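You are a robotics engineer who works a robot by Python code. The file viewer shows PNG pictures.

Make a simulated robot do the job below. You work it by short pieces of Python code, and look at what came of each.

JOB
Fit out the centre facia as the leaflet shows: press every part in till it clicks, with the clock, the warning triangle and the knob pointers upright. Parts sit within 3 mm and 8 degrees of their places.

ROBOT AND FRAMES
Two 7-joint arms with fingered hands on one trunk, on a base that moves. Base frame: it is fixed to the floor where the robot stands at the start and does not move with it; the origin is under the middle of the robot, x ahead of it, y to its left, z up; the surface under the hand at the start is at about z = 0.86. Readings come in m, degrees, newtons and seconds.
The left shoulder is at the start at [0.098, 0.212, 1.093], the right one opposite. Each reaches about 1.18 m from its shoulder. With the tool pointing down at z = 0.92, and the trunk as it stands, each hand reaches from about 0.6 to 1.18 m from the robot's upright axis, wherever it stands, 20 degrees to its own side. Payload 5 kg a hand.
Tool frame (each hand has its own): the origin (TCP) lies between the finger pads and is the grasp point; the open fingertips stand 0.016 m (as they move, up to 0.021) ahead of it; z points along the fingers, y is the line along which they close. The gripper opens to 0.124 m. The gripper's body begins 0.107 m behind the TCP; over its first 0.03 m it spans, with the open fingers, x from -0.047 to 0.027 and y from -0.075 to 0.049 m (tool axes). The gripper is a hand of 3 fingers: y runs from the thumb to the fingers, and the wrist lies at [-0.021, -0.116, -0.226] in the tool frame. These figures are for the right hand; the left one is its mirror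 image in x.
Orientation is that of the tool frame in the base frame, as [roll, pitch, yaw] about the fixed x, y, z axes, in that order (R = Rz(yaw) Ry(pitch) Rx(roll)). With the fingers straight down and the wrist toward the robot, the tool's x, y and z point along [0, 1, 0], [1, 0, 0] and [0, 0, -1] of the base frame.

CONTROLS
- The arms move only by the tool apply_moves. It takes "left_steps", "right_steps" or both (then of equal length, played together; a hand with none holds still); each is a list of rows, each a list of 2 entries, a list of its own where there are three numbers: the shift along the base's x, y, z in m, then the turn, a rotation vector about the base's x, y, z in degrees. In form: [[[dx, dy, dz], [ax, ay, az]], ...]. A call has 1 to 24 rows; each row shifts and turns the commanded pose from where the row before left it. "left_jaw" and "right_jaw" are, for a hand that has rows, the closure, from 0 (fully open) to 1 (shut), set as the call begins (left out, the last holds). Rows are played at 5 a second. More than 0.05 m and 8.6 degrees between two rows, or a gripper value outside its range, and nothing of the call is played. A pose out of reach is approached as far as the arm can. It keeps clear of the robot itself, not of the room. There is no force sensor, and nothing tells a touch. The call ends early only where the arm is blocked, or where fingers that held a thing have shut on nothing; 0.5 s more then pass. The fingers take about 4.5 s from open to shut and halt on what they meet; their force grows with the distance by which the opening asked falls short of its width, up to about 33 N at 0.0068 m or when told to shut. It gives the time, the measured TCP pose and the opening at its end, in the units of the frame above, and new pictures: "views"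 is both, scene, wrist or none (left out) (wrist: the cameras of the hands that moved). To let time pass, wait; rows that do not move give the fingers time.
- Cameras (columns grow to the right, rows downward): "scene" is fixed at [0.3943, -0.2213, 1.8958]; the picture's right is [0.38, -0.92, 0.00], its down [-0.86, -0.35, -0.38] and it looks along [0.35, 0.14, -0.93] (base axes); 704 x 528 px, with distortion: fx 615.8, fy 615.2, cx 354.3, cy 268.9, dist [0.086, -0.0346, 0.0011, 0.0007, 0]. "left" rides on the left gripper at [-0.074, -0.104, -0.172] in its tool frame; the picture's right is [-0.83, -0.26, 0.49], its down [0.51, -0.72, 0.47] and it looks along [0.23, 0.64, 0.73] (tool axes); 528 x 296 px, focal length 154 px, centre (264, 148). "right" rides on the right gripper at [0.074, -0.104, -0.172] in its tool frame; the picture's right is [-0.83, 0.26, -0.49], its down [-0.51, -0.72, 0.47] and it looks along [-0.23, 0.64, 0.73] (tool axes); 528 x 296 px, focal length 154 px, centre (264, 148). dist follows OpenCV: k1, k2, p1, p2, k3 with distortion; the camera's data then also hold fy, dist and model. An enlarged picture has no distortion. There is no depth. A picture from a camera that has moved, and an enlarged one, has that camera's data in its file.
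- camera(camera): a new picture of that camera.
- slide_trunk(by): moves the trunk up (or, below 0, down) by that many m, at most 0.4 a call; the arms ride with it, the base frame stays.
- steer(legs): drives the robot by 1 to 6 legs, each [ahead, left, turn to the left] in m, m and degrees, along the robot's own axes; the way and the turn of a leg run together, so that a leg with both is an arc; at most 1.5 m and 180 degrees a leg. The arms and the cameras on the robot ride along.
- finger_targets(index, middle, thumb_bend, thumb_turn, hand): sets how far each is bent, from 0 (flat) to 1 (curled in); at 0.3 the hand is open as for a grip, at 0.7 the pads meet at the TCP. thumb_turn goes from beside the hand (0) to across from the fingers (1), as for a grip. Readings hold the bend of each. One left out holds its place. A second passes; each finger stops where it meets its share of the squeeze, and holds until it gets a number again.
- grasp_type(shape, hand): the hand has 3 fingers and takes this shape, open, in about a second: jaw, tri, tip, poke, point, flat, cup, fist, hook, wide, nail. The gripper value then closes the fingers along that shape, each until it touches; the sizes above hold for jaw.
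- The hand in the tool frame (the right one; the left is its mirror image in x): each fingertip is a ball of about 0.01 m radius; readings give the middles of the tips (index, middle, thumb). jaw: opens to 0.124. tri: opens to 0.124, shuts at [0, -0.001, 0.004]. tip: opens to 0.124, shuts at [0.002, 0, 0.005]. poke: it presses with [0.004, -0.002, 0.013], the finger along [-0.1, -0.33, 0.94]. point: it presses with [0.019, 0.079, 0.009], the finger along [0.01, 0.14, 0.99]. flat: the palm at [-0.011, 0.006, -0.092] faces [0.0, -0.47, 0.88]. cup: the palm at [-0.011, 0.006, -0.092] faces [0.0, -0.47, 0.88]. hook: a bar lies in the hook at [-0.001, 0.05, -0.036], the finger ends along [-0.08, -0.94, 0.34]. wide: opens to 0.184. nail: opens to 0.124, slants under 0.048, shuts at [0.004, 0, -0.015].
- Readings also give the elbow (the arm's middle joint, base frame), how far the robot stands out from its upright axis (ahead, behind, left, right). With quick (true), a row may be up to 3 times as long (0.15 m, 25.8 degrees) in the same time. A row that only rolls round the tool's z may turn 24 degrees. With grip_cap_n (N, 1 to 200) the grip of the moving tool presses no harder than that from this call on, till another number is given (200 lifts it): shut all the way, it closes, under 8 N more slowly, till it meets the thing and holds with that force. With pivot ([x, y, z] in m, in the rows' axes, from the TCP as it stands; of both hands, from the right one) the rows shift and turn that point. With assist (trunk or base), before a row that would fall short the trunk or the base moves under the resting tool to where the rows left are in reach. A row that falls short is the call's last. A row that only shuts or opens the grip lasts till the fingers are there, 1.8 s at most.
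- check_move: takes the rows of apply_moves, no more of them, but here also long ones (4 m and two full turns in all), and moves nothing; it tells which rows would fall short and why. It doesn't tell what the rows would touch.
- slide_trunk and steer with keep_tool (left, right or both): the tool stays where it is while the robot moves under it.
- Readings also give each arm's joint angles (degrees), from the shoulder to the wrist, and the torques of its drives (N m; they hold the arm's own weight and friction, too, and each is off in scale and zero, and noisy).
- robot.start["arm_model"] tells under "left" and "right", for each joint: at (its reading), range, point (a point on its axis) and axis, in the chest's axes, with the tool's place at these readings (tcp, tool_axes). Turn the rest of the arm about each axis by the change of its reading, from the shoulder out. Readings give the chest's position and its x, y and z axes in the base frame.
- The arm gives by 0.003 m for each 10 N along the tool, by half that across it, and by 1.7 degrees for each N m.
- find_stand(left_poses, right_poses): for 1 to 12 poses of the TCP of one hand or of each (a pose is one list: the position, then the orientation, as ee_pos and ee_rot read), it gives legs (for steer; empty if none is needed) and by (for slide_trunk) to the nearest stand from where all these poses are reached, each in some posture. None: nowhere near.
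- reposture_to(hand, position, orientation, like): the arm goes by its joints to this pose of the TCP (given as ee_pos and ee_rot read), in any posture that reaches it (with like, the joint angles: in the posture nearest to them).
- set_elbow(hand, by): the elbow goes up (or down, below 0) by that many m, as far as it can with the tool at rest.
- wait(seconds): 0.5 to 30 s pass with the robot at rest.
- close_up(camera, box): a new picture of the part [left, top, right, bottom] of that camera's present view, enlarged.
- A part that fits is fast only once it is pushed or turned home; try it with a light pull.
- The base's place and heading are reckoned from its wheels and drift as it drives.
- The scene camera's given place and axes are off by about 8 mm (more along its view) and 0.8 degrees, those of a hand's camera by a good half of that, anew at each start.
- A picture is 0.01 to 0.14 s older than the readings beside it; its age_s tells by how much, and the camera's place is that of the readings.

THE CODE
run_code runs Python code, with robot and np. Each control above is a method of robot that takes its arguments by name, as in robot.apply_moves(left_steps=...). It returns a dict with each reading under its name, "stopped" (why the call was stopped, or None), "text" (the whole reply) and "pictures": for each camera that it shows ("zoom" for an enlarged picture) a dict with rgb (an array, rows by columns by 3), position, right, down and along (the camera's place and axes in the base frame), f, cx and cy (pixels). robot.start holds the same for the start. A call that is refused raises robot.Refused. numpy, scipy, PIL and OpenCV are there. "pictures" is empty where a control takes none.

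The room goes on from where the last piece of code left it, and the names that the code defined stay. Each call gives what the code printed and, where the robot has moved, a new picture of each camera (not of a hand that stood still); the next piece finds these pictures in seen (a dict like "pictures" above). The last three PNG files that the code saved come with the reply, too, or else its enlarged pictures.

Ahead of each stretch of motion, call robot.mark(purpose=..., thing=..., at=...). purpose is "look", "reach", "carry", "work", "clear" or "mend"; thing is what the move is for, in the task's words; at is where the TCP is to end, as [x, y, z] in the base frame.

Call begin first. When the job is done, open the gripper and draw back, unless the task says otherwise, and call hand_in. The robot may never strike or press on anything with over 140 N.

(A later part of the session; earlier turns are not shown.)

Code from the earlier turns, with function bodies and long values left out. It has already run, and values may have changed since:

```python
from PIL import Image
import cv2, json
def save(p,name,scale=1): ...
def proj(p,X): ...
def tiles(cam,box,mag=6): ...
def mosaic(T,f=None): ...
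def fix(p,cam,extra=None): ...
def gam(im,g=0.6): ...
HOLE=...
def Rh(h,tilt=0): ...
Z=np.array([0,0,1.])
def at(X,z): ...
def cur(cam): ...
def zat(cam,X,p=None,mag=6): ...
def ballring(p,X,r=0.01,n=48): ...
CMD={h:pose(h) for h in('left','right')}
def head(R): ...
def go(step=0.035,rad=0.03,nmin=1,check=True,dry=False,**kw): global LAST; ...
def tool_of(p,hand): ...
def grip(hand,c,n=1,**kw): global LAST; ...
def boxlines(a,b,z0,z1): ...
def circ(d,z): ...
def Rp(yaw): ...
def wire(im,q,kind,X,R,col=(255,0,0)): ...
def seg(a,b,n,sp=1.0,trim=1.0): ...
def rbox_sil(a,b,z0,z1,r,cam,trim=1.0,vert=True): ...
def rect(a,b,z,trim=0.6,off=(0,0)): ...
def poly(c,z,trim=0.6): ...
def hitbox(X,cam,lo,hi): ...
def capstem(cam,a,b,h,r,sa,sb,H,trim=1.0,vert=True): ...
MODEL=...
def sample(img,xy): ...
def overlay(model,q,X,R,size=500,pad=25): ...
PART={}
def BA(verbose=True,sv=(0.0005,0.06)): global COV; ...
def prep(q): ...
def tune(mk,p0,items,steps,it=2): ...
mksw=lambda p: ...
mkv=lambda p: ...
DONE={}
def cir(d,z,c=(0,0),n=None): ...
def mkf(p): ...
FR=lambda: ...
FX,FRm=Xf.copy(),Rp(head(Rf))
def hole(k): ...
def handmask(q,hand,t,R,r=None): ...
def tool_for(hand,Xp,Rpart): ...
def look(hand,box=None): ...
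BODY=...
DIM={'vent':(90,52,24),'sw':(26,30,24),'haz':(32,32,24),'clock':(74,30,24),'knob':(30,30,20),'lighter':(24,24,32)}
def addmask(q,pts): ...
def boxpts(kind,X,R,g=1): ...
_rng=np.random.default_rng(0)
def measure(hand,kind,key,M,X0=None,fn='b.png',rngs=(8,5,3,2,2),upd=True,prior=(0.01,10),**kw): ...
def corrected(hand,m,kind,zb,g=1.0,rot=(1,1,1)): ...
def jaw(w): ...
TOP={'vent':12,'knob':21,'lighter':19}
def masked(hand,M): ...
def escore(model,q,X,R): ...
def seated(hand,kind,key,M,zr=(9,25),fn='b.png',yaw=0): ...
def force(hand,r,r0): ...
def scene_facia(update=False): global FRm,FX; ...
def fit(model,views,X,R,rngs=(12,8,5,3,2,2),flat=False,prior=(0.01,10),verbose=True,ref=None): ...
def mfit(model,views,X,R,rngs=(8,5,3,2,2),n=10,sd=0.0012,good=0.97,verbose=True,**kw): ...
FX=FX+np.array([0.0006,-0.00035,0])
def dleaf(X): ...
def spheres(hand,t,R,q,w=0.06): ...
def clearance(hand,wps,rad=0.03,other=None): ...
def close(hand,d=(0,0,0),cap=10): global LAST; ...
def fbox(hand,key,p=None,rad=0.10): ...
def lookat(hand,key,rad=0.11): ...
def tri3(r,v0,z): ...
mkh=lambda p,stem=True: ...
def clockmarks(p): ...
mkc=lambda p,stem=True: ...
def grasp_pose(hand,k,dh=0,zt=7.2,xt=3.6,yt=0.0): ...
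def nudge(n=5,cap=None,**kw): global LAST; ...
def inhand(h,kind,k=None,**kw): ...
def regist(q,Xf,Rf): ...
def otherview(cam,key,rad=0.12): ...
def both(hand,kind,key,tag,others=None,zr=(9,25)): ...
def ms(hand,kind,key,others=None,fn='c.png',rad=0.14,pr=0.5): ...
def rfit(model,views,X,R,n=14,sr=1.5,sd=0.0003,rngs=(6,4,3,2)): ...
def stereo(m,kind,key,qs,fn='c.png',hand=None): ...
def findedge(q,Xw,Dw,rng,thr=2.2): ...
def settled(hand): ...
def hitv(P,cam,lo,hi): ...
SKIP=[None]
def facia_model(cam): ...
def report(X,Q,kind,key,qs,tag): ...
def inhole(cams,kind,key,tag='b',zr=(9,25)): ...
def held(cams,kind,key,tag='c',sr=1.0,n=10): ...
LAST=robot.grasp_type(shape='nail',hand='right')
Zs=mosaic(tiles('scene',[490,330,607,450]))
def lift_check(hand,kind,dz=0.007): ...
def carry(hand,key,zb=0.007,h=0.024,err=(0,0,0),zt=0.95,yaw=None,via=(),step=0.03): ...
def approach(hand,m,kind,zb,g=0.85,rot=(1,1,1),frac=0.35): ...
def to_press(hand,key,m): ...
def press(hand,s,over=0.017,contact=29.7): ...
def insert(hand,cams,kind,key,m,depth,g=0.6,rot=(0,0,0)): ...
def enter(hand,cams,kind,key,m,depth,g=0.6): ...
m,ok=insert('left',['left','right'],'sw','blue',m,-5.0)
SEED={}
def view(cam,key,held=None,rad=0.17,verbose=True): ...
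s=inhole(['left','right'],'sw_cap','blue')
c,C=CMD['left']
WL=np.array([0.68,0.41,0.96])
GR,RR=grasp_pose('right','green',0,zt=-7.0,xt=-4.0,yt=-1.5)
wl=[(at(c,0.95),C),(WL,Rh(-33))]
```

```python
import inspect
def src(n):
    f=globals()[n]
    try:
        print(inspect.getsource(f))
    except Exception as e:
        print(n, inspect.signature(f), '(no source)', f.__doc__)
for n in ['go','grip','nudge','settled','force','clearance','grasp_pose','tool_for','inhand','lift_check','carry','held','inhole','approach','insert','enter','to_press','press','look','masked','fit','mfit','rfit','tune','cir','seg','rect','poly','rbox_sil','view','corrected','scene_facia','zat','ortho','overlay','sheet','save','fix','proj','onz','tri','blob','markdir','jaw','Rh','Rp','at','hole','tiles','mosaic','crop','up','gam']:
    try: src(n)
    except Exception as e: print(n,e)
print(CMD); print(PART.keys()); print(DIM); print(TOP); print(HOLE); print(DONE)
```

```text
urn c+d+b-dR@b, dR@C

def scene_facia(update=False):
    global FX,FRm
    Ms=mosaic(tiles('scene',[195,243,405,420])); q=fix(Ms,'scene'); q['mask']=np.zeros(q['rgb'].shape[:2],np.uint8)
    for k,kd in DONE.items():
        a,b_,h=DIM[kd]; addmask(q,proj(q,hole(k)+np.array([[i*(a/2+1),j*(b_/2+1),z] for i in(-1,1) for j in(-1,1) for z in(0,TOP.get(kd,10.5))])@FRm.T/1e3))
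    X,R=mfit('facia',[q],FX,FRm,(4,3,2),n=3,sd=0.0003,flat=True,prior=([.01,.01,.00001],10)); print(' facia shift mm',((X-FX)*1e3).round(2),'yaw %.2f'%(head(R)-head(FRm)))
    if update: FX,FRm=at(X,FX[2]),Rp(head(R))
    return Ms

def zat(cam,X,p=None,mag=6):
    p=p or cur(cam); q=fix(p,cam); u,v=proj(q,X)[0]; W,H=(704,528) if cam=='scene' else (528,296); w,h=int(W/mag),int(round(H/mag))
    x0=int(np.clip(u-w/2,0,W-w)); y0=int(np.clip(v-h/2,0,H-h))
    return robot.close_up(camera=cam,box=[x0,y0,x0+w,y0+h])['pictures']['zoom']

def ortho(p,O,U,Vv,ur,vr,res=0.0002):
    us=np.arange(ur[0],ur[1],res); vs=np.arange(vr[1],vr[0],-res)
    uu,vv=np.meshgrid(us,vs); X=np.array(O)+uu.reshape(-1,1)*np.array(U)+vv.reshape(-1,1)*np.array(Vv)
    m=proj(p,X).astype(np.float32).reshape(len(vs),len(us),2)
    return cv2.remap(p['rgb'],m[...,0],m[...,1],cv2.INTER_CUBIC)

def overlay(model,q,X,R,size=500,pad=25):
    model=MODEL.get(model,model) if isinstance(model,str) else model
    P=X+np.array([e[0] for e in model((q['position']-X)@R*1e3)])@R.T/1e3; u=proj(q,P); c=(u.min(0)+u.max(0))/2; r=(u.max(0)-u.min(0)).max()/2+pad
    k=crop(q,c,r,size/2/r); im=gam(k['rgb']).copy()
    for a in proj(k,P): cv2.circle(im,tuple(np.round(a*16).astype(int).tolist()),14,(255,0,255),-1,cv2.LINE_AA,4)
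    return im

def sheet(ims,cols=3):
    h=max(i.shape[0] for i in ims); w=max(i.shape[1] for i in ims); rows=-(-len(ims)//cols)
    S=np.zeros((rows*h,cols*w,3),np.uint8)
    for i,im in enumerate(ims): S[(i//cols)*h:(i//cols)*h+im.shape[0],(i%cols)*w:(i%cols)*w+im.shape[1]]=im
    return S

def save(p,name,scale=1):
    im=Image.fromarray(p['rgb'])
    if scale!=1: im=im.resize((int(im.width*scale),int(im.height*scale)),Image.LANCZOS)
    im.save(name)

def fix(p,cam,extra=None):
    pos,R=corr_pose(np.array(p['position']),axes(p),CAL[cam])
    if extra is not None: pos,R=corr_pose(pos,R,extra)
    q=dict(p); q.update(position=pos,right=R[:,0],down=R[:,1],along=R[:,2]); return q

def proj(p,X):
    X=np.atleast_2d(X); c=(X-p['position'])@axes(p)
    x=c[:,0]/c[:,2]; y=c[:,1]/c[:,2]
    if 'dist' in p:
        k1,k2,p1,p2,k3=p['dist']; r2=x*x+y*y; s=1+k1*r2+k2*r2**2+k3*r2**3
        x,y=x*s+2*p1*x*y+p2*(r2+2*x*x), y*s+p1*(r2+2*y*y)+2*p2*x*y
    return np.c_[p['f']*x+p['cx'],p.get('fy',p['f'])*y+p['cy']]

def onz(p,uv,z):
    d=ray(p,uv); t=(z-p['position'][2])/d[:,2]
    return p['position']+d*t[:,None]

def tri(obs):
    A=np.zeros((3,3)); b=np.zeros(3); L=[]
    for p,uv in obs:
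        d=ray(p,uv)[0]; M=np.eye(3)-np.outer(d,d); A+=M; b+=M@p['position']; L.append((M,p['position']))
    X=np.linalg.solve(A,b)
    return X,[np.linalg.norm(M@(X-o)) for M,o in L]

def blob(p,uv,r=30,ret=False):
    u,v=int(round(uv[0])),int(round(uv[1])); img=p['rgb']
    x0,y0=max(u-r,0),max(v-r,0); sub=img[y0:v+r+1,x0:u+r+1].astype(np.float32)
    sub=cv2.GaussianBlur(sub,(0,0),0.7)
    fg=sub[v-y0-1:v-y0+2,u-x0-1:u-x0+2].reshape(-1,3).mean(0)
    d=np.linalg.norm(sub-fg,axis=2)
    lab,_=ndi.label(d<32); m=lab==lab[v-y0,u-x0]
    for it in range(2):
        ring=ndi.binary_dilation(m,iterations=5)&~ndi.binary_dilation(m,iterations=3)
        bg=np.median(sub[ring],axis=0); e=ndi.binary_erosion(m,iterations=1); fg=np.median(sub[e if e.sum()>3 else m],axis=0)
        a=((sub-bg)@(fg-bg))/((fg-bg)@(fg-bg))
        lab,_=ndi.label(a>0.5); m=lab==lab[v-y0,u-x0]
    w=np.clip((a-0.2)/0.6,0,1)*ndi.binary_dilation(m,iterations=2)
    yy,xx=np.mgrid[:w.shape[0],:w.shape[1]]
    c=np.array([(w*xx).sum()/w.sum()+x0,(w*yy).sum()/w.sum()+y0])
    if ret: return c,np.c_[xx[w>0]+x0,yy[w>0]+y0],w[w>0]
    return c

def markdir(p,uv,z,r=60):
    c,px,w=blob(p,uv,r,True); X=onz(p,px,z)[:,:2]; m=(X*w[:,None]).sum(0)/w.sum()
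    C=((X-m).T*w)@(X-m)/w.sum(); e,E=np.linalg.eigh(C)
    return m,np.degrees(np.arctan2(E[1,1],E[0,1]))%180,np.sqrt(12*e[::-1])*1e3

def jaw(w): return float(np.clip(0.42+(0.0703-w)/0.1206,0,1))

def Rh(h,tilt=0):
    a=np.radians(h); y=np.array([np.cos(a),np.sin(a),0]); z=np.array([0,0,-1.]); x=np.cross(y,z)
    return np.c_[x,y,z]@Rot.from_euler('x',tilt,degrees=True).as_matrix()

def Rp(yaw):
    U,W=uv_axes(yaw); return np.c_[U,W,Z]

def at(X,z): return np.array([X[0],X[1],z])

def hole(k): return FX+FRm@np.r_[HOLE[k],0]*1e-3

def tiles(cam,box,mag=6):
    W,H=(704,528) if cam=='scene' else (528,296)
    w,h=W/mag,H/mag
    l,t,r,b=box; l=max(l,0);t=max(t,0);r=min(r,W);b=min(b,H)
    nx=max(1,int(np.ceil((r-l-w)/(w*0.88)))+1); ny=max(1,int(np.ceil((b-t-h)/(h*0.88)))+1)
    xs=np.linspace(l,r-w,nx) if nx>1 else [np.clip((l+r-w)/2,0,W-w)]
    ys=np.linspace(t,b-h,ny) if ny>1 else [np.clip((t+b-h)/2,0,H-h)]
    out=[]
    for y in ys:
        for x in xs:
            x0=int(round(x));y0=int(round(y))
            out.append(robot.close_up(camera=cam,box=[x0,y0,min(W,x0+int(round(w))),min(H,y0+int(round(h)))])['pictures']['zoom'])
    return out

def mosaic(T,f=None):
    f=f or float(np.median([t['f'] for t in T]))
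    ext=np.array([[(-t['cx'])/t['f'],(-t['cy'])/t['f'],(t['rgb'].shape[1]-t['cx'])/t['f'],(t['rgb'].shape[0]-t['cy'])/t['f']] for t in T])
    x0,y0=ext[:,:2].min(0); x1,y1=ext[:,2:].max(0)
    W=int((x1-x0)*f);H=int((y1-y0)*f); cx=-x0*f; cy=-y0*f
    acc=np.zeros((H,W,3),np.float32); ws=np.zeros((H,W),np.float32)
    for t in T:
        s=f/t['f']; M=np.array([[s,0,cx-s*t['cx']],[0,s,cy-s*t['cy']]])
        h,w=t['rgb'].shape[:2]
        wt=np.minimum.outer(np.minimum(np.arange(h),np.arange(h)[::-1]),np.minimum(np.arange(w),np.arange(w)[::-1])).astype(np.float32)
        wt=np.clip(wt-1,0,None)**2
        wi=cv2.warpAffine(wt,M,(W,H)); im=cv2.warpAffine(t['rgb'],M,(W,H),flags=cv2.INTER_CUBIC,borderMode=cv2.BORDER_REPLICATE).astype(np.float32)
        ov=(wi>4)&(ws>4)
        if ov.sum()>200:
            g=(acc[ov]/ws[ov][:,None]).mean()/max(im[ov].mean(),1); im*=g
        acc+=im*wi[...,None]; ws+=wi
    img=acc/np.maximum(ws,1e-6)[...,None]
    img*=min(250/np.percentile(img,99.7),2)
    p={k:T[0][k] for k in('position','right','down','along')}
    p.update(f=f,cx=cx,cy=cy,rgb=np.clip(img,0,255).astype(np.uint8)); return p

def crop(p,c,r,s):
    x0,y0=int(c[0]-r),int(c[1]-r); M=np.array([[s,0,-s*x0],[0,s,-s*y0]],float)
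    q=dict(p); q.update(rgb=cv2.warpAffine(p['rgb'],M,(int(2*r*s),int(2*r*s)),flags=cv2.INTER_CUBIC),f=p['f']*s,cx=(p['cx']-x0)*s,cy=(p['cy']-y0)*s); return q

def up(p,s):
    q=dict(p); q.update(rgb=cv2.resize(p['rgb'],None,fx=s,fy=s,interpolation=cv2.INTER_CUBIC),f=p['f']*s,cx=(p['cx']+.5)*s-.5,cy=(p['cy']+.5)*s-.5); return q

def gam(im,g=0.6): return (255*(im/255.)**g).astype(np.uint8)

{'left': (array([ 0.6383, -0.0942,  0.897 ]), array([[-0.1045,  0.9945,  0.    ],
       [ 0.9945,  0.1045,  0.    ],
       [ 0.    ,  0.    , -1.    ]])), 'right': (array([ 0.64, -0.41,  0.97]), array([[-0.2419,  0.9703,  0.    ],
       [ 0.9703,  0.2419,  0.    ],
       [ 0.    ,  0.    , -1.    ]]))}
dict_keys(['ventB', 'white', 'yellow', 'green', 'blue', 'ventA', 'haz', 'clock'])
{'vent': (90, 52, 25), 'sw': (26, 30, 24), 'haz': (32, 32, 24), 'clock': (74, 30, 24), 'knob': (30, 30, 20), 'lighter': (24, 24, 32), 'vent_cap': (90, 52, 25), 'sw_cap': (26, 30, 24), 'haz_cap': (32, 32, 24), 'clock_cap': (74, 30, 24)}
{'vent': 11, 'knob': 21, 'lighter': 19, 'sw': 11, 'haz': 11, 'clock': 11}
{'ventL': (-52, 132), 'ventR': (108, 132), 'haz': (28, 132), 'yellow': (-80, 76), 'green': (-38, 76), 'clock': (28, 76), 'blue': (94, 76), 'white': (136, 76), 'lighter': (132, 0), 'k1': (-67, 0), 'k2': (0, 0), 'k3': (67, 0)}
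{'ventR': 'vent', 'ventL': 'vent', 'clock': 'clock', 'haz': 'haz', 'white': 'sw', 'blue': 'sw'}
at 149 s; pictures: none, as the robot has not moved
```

```python
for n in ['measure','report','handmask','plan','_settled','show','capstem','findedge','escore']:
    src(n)
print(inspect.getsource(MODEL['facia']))
GR,RR=grasp_pose('right','green',0,zt=-7.0,xt=-4.0,yt=-1.5)
print(GR,head(RR),PART['green'])
c,C=CMD['left']
L=[(at(c,0.95),C),(np.array([0.68,0.40,0.96]),Rh(-20))]
Rr=[(at(GR,0.935),RR),(at(GR,0.895),RR)]
go(left=L,right=Rr,dry=True);
```

```text
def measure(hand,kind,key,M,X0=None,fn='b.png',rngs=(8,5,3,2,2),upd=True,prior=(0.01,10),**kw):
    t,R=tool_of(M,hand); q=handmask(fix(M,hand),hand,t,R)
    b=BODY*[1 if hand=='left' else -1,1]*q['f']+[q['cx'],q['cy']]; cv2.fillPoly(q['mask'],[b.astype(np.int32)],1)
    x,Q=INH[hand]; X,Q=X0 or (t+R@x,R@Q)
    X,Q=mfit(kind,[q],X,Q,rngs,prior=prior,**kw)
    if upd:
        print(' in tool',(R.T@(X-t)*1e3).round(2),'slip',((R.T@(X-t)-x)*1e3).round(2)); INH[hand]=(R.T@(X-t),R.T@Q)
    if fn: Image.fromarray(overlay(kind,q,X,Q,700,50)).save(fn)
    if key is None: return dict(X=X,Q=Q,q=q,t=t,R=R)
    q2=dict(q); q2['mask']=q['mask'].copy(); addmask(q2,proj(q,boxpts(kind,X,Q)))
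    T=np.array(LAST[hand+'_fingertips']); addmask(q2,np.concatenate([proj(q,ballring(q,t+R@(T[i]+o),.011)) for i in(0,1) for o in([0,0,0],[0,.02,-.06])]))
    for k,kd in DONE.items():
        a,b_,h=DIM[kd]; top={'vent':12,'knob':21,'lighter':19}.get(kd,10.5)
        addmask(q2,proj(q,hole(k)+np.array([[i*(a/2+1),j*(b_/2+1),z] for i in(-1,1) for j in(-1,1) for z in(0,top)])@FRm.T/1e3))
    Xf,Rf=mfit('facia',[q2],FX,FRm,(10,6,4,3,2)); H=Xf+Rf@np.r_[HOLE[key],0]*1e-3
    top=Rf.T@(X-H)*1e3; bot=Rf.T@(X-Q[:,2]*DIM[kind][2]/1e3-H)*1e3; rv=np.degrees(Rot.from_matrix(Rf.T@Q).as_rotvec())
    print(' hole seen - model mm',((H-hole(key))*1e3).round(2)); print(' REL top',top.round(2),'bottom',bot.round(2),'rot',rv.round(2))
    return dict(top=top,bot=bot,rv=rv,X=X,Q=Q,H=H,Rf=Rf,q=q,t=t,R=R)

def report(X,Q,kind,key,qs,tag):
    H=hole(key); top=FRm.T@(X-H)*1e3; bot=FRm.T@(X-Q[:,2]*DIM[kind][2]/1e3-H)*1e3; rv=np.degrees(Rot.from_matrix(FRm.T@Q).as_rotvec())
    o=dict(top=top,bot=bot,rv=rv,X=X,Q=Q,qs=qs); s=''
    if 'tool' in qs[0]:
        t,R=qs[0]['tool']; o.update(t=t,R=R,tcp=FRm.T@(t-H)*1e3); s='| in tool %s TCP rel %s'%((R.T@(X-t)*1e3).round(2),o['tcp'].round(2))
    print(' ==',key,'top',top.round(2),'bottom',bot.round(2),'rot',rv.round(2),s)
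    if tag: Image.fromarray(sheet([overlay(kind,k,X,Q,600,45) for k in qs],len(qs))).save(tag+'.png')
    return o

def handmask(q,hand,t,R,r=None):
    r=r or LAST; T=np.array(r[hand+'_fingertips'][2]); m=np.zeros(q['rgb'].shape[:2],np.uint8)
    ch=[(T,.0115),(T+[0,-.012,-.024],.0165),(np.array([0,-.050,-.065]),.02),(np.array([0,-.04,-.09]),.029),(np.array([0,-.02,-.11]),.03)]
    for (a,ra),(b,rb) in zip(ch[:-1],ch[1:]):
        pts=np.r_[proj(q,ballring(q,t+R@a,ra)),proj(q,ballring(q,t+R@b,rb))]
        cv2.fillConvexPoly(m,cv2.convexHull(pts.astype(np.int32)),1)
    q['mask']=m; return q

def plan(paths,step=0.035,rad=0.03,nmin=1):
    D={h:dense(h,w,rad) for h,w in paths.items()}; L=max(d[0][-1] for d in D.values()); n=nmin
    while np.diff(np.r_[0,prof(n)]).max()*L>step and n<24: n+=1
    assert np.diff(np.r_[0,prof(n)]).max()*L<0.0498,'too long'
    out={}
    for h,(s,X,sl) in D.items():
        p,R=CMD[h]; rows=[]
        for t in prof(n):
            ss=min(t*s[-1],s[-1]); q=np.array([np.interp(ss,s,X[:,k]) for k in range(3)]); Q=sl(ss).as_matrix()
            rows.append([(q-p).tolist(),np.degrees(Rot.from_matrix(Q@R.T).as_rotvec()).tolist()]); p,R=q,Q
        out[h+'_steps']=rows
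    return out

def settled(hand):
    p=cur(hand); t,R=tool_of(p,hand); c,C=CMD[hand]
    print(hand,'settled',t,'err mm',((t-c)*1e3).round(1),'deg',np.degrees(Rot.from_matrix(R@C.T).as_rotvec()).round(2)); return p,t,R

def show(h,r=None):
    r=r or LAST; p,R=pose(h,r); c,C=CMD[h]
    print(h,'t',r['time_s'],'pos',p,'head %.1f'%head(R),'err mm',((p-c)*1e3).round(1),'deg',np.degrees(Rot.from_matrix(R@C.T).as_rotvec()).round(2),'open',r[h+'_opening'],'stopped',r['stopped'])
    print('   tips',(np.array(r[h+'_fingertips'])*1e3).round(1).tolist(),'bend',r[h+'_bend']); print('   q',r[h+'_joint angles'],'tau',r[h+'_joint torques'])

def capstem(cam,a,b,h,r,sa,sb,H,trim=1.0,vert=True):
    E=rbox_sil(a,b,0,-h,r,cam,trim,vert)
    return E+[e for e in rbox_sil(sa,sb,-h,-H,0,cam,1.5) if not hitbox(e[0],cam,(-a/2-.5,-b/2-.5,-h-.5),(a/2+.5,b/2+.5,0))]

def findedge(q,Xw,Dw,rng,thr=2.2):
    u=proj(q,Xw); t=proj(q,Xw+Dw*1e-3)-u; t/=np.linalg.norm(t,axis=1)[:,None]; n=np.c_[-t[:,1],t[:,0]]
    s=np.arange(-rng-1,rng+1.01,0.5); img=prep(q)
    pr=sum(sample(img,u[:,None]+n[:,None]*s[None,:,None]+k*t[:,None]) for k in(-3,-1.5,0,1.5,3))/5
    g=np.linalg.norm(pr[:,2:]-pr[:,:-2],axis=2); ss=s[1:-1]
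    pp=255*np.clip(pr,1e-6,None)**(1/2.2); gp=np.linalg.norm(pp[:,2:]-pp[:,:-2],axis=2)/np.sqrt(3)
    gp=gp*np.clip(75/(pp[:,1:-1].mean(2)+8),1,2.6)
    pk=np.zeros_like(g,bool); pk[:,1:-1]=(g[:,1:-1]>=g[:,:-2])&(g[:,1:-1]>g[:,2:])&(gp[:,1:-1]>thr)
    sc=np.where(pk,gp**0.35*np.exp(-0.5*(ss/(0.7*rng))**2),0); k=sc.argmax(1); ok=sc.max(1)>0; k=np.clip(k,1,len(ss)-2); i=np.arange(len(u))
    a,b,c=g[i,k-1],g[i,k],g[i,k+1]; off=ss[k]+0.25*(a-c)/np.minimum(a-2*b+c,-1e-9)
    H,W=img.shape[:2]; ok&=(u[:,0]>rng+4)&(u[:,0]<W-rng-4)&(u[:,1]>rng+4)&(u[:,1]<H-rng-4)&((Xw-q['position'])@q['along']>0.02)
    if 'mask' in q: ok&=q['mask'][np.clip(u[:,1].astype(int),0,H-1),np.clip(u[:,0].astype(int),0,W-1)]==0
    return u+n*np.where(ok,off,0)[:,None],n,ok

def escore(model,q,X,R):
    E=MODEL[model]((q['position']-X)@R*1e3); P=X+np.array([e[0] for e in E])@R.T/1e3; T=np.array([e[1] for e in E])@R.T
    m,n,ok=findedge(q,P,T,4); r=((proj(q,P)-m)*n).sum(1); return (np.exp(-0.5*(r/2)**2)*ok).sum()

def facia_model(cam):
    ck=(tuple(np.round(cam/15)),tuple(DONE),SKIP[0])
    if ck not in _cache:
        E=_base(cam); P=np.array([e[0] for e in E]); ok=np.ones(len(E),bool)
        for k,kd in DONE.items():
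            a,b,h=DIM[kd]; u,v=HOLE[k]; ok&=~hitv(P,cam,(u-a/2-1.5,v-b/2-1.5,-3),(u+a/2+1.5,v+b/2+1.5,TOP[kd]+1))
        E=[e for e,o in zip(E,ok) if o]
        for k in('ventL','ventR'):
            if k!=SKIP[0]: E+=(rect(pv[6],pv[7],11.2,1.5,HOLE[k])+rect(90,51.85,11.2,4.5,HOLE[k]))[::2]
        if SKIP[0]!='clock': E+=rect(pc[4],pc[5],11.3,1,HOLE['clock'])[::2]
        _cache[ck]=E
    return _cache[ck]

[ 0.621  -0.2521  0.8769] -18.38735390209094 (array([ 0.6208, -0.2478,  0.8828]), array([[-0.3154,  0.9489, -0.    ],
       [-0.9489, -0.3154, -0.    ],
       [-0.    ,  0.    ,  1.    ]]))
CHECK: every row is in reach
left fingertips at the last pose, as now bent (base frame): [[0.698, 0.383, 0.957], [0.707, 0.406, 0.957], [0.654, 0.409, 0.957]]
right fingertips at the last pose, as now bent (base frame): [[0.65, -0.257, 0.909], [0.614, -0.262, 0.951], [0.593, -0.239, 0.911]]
at 149 s; pictures: scene
```

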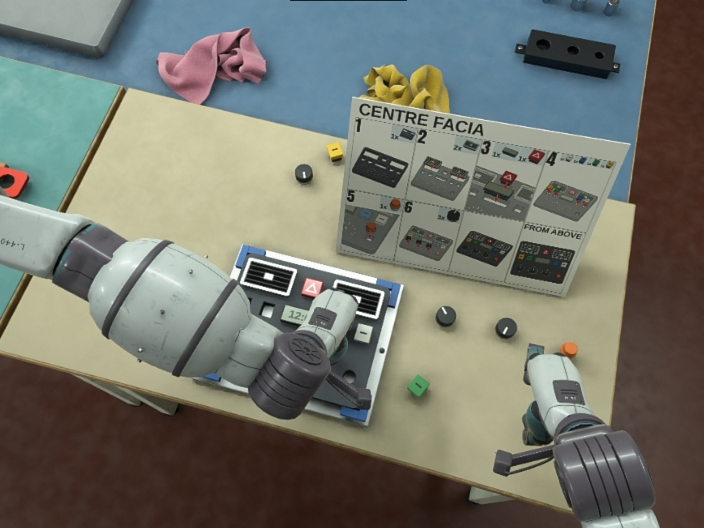

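```python
robot.mark(purpose='reach',thing='green switch',at=GR.tolist())
go(left=L,right=Rr,step=0.045,right_jaw=jaw(0.036),left_jaw=jaw(0.05))
m=inhole(['right','scene'],'sw_cap','blue')
m=inhand('right','sw','green')
```

```text
left t 152.1 pos [0.6793 0.3979 0.9622] head -20.0 err mm [-0.7 -2.1  2.2] deg [-0.2  -0.25  0.  ] open 0.0517 stopped None
   tips [[-9.9, 35.1, 4.0], [15.0, 35.8, 5.4], [-0.6, -35.6, 4.1]] bend [0.53, 0.53, 0.53, 1.0]
   q [148.8, 81.5, -103.1, 116.3, -92.8, 61.4, -162.9] tau [19.52, -8.95, 12.34, 0.21, 0.06, -0.95, 0.18]
right t 152.1 pos [ 0.6219 -0.2516  0.8963] head -18.5 err mm [0.9 0.5 1.3] deg [ 0.22 -0.28 -0.11] open 0.0376 stopped None
   tips [[3.6, 28.2, -15.1], [-13.0, -4.4, -56.8], [2.5, -29.7, -16.8]] bend [0.7, 0.93, 0.5, 1.0]
   q [103.9, 64.0, -61.0, 136.7, -127.7, 99.4, -98.8] tau [19.73, 9.37, 15.39, -0.65, -1.45, -0.04, 0.4]
right settled [ 0.6202 -0.2495  0.8951] err mm [-0.8  2.6  0.1] deg [ 0.24 -0.37  0.14]
fit [ 0.5799 -0.0042  0.8846] yaw 6.08 tilt [-0.08  0.05] inl 269/275 rms 0.23
fit [ 0.5782 -0.004   0.8856] yaw 5.99 tilt [-0.01 -0.  ] inl 1561/1568 rms 0.30
fit [ 0.6636 -0.0901  0.8967] yaw 5.99 tilt [ 0.26 -3.2 ] inl 173/209 rms 0.32
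 == blue top [ 0.51 -0.11 11.18] bottom [ -0.84  -0.08 -12.78] rot [ 0.07  3.22 -0.01] | in tool [165.48  -7.     0.09] TCP rel [154.17 -61.91  10.25]
right settled [ 0.6202 -0.2495  0.8951] err mm [-0.8  2.6  0.1] deg [ 0.24 -0.37  0.14]
fit [ 0.6198 -0.2482  0.8817] yaw -18.20 tilt [-0.42 -0.05] inl 150/155 rms 0.20
 in tool [ 1.05 -0.78 13.35] slip [ 4.43 -3.96  6.  ]
at 152 s; pictures: scene, right, left, b.png, right.png
```

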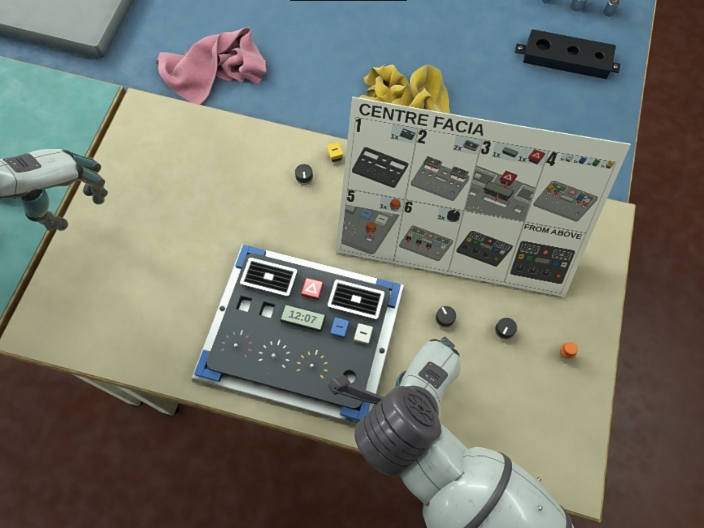

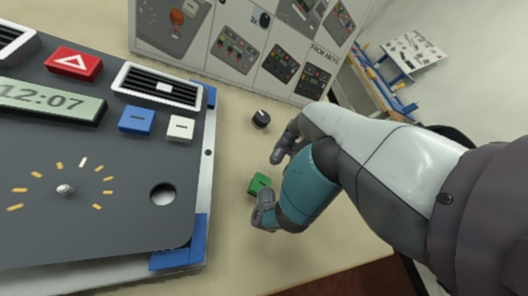

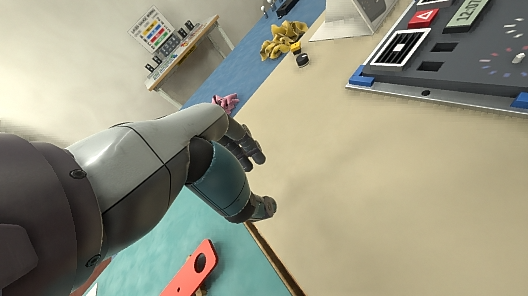

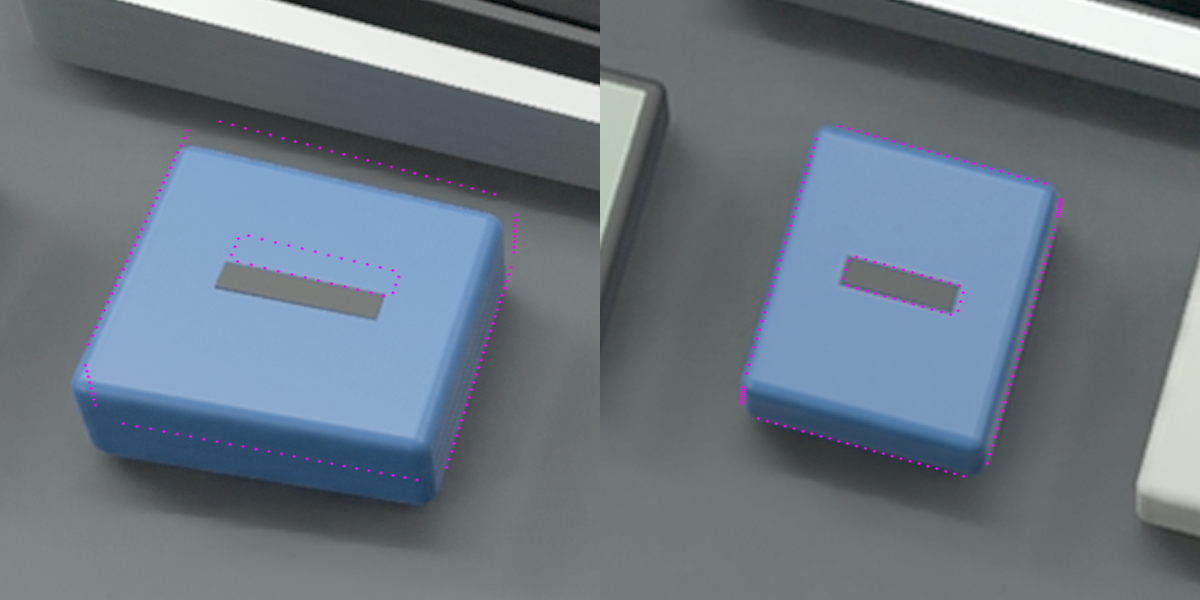

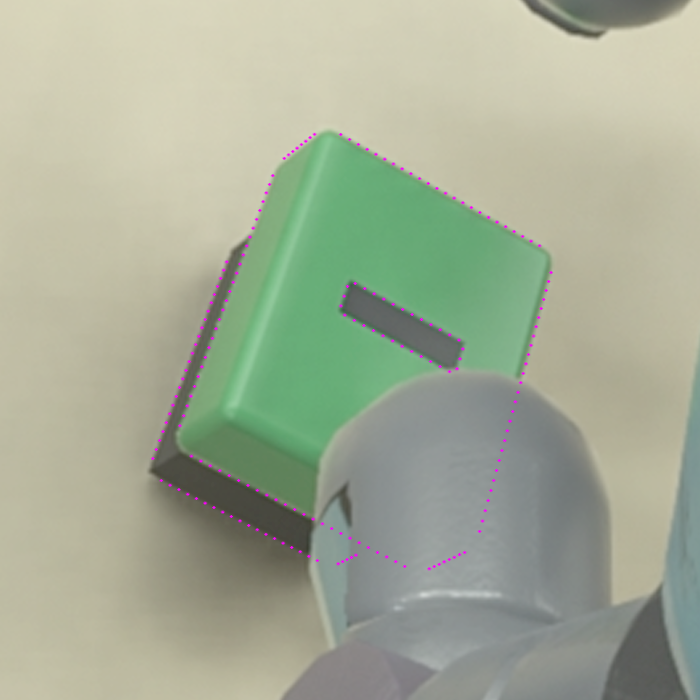

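```python
mg=m
k=view('right','blue')
im=overlay('facia',k,FX,FRm,1200,10); Image.fromarray(im).save('a.png')
im2=k['rgb'].copy(); im2[k['mask']>0]//=3; Image.fromarray(im2).save('b.png'); print(k['rgb'].shape, BODY)
```

```text
fit [ 0.5799 -0.0042  0.8846] yaw 6.08 tilt [-0.08  0.05] inl 268/273 rms 0.23
(1544, 1278, 3) [[-1.9118  0.0119]
 [-0.9364 -0.1669]
 [-0.6329 -0.2211]
 [-0.3728 -0.3024]
 [-0.2428 -0.259 ]
 [-0.2211 -0.1398]
 [-0.2861 -0.0423]
 [-0.5029  0.2287]
 [-0.6221  0.4346]
 [-0.7738  0.5646]
 [-0.9364  0.673 ]
 [-1.9118  1.0957]]
at 152 s; pictures: a.png, b.png
```

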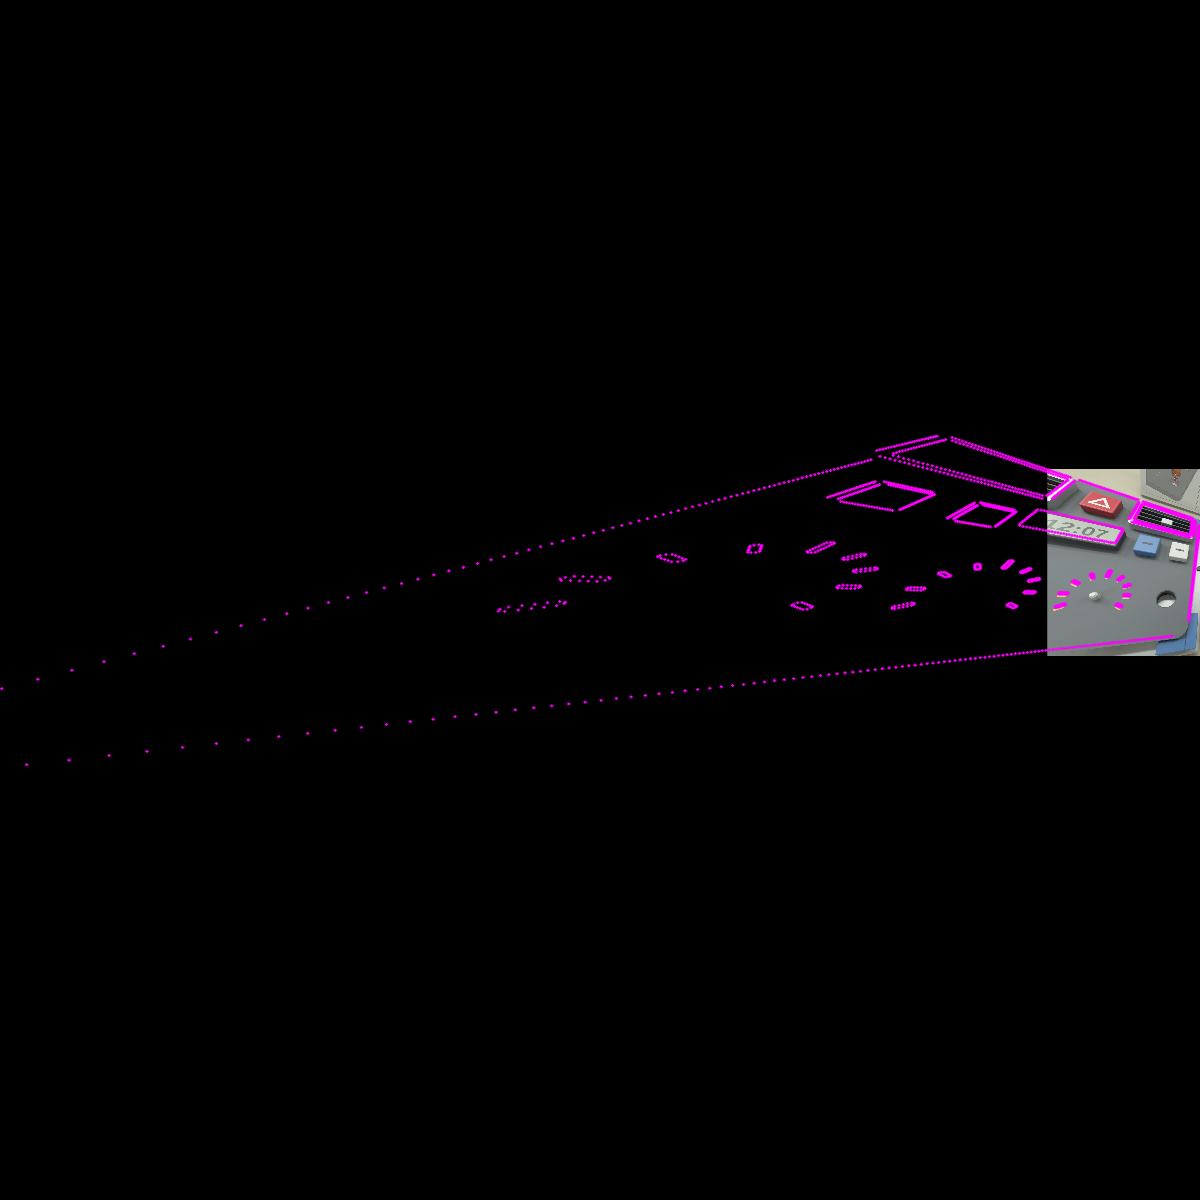

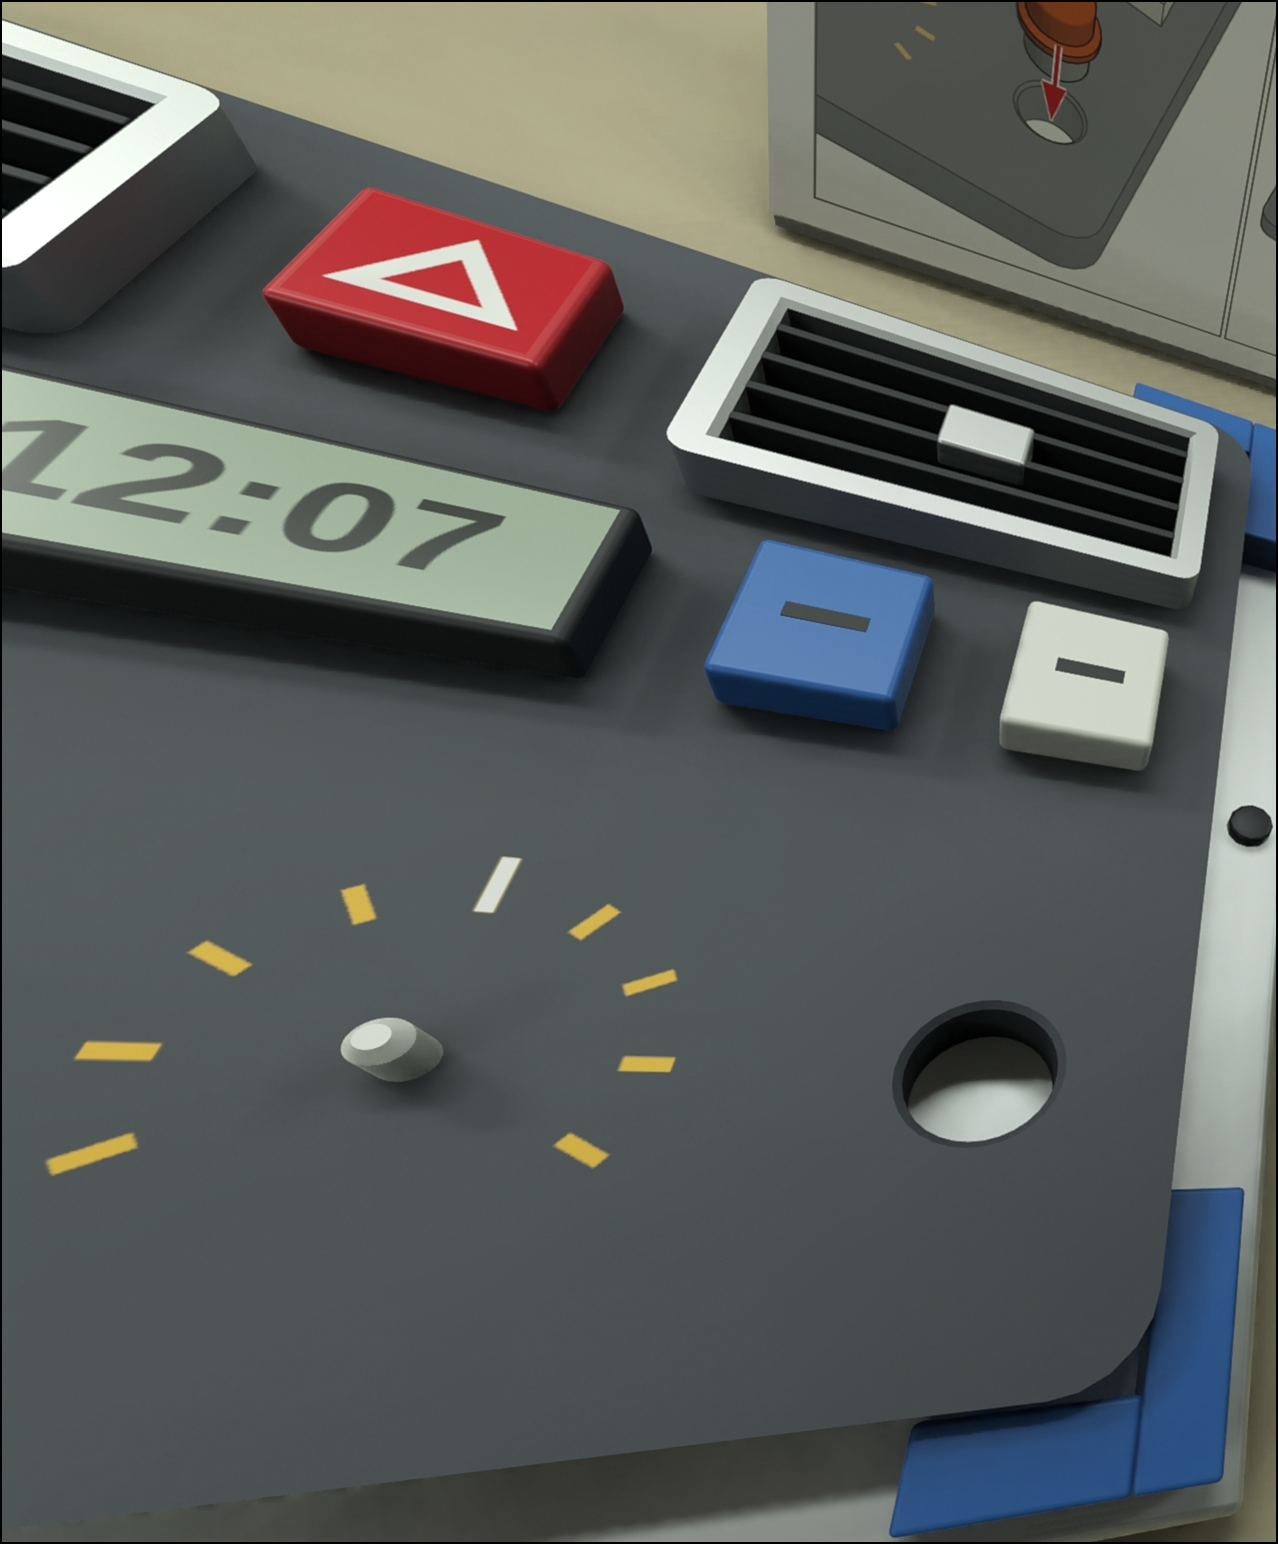

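```python
def nvis(model,q,X,R):
    E=MODEL[model]((q['position']-X)@R*1e3); P=X+np.array([e[0] for e in E])@R.T/1e3; u=proj(q,P); H,W=q['mask'].shape
    ok=(u[:,0]>6)&(u[:,0]<W-6)&(u[:,1]>6)&(u[:,1]<H-6)&((P-q['position'])@q['along']>0.02)
    return int((ok&(q['mask'][np.clip(u[:,1].astype(int),0,H-1),np.clip(u[:,0].astype(int),0,W-1)]==0)).sum())
def view(cam,key,held=None,rad=0.17,verbose=True):
    p=cur(cam); q=fix(p,cam); g=np.array([[u,v,z] for u in np.linspace(-107,163,28) for v in np.linspace(-48,172,23) for z in(0,38)])
    g=g[np.linalg.norm(g[:,:2]-HOLE[key],axis=1)<np.where(g[:,2]>0,45,rad*1e3)]; P=FX+g@FRm.T/1e3; P=P[(P-q['position'])@q['along']>0.05]; u=proj(q,P)
    H_,W_=p['rgb'].shape[:2]; u=u[(u[:,0]>-10)&(u[:,0]<W_+10)&(u[:,1]>-10)&(u[:,1]<H_+10)]
    M=mosaic(tiles(cam,[u[:,0].min()-4,u[:,1].min()-4,u[:,0].max()+4,u[:,1].max()+4])); t=R=None
    if cam=='scene': q=fix(M,cam); q['mask']=np.zeros(q['rgb'].shape[:2],np.uint8)
    else: q,t,R=masked(cam,M)
    prep(q); q2=dict(q); q2['mask']=q['mask'].copy()
    addmask(q2,proj(q,hole(key)+np.array([[i*17,j*17,z] for i in(-1,1) for j in(-1,1) for z in(0,held or 11)])@FRm.T/1e3))
    SKIP[0]=key; pr=([.002,.002,.00002],[.003,.003,1]) if cam=='scene' else (0.002,0.15); best=None; N=nvis('facia',q2,FX,FRm)
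    for i in range(24):
        X0,R0=SEED.get(cam,(FX,FRm)) if i<2 else (FX+_rng.normal(size=3)*0.0016*(i>2),FRm)
        a,b=fit('facia',[q2],X0,R0,(4,3,2) if i==0 else (14,9,6,4,3,2) if i%2 else (9,6,4,3,2),prior=pr,ref=(FX,FRm),verbose=False); sc=fit.inl.sum()
        if best is None or sc>best[0]: best=(sc,a,b,len(fit.inl))
        if best[0]/max(best[3],1)>0.9 and (cam=='scene' or best[0]>0.7*N or (i>9 and best[0]>0.5*N)): break
    Xf,Rf=fit('facia',[q2],best[1],best[2],(2,2),prior=pr,ref=(FX,FRm),verbose=verbose); SEED[cam]=(Xf,Rf)
    if verbose: print('    of',N,'tries',i+1)
    k=regist(q,Xf,Rf)
    if t is not None: A=FRm@Rf.T; k['tool']=(FX+A@(t-Xf),A@R)
    return k
m=inhole(['right','scene'],'sw_cap','blue',tag='b')
QR=m['qs'][0]; QS=m['qs'][1]
X,Q=mfit('sw_cap',m['qs'],hole('white')+Z*0.011,FRm,(5,3,2),n=5,sd=0.0004,good=0.93,prior=(0.002,1)); report(X,Q,'sw_cap','white',m['qs'],'a');
```

```text
right settled [ 0.6202 -0.2495  0.8951] err mm [-0.8  2.6  0.1] deg [ 0.24 -0.37  0.14]
fit [ 0.5769 -0.0045  0.8846] yaw 6.06 tilt [-0.08 -0.01] inl 669/717 rms 0.32
    of 728 tries 2
fit [ 0.5782 -0.004   0.8856] yaw 5.99 tilt [-0.01 -0.  ] inl 1562/1568 rms 0.30
    of 1582 tries 1
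fit [ 0.6638 -0.0896  0.8961] yaw 6.15 tilt [-0.1  -0.41] inl 220/291 rms 0.30
 == blue top [ 0.04  0.1  10.61] bottom [ -0.12   0.16 -13.39] rot [0.14 0.4  0.15] | in tool [164.73  -9.72   0.65] TCP rel [154.17 -58.85  10.4 ]
fit [ 0.6682 -0.1314  0.896 ] yaw 6.05 tilt [-0.47  0.05] inl 295/300 rms 0.33
 == white top [ 0.01  0.15 10.51] bottom [  0.05   0.34 -13.49] rot [ 0.46 -0.1   0.05] | in tool [126.5    7.6    0.61] TCP rel [112.17 -58.85  10.4 ]
at 152 s; pictures: b.png, a.png
```

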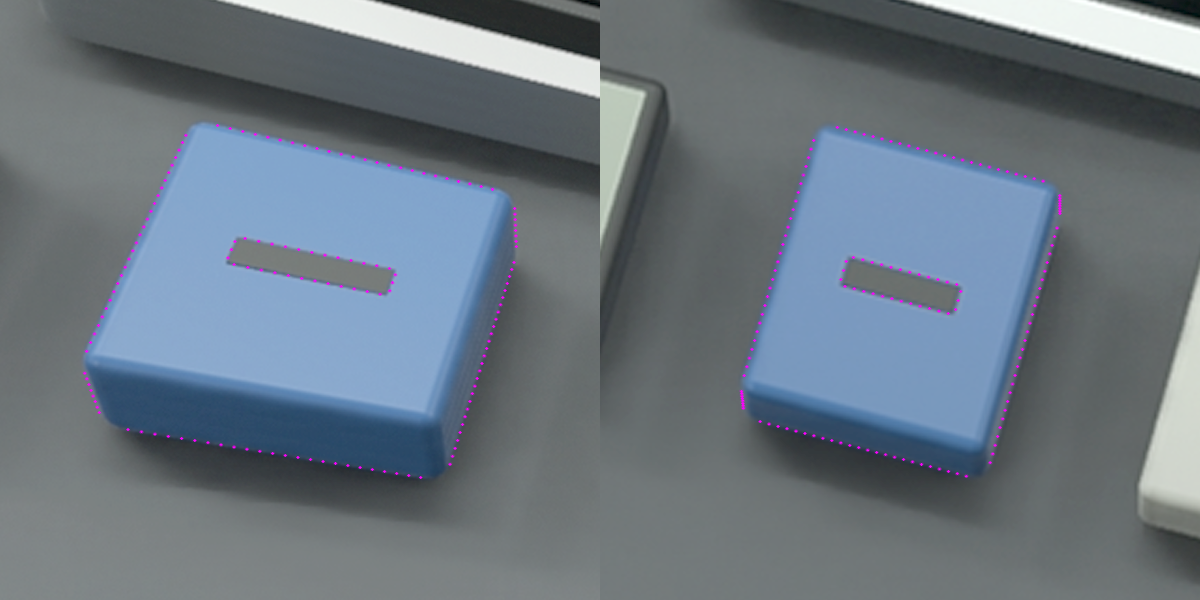

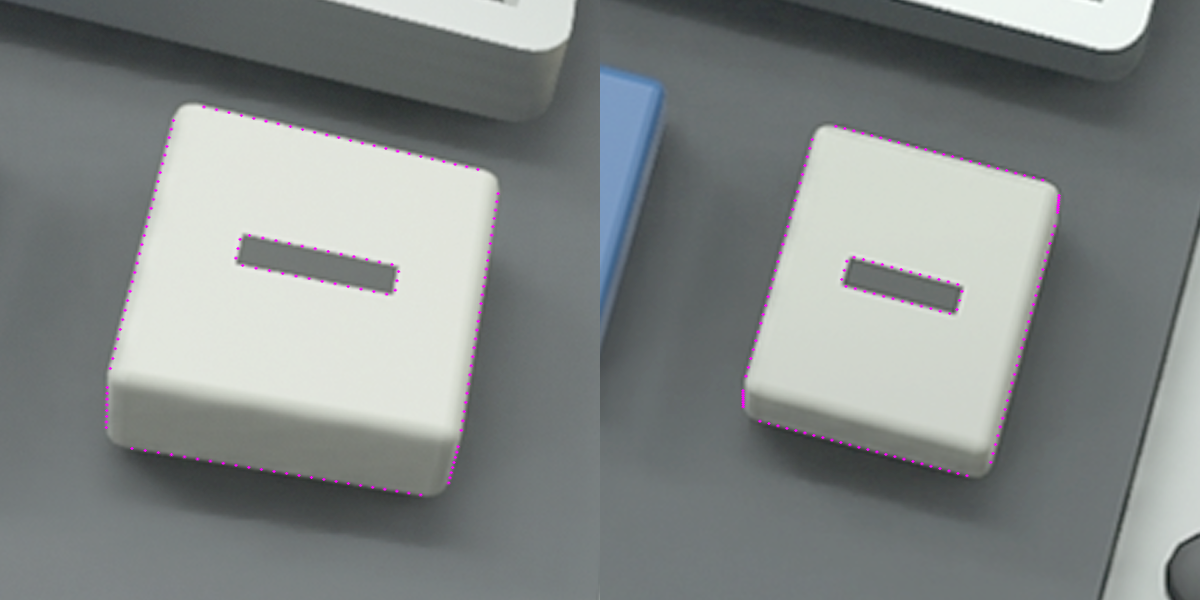

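```python
M=look('right',[215,95,330,240])[0]; t,R=tool_of(M,'right'); q=fix(M,'right'); QRk=q; 
im=gam(q['rgb']).copy()
T=np.array(LAST['right_fingertips'])
for P in [T[0],T[2]]:
    u=proj(q,t+R@P)[0]; cv2.circle(im,tuple(int(a) for a in u),3,(255,0,0),-1)
    for a in proj(q,ballring(q,t+R@P,0.01)): cv2.circle(im,tuple(int(b) for b in a),1,(255,255,0),-1)
for y in (15,20,25,-15,-20,-25):
    for z in(-3,-7):
        u=proj(q,t+R@np.array([3,y,z])/1e3)[0]; cv2.circle(im,tuple(int(a) for a in u),2,(0,0,255) if z==-3 else (255,0,255),-1)
Image.fromarray(im).resize((im.shape[1]*3//2,im.shape[0]*3//2)).save('a.png')
z=zat('left',t); save(z,'b.png',2)
```

```text
at 152 s; pictures: a.png, b.png
```

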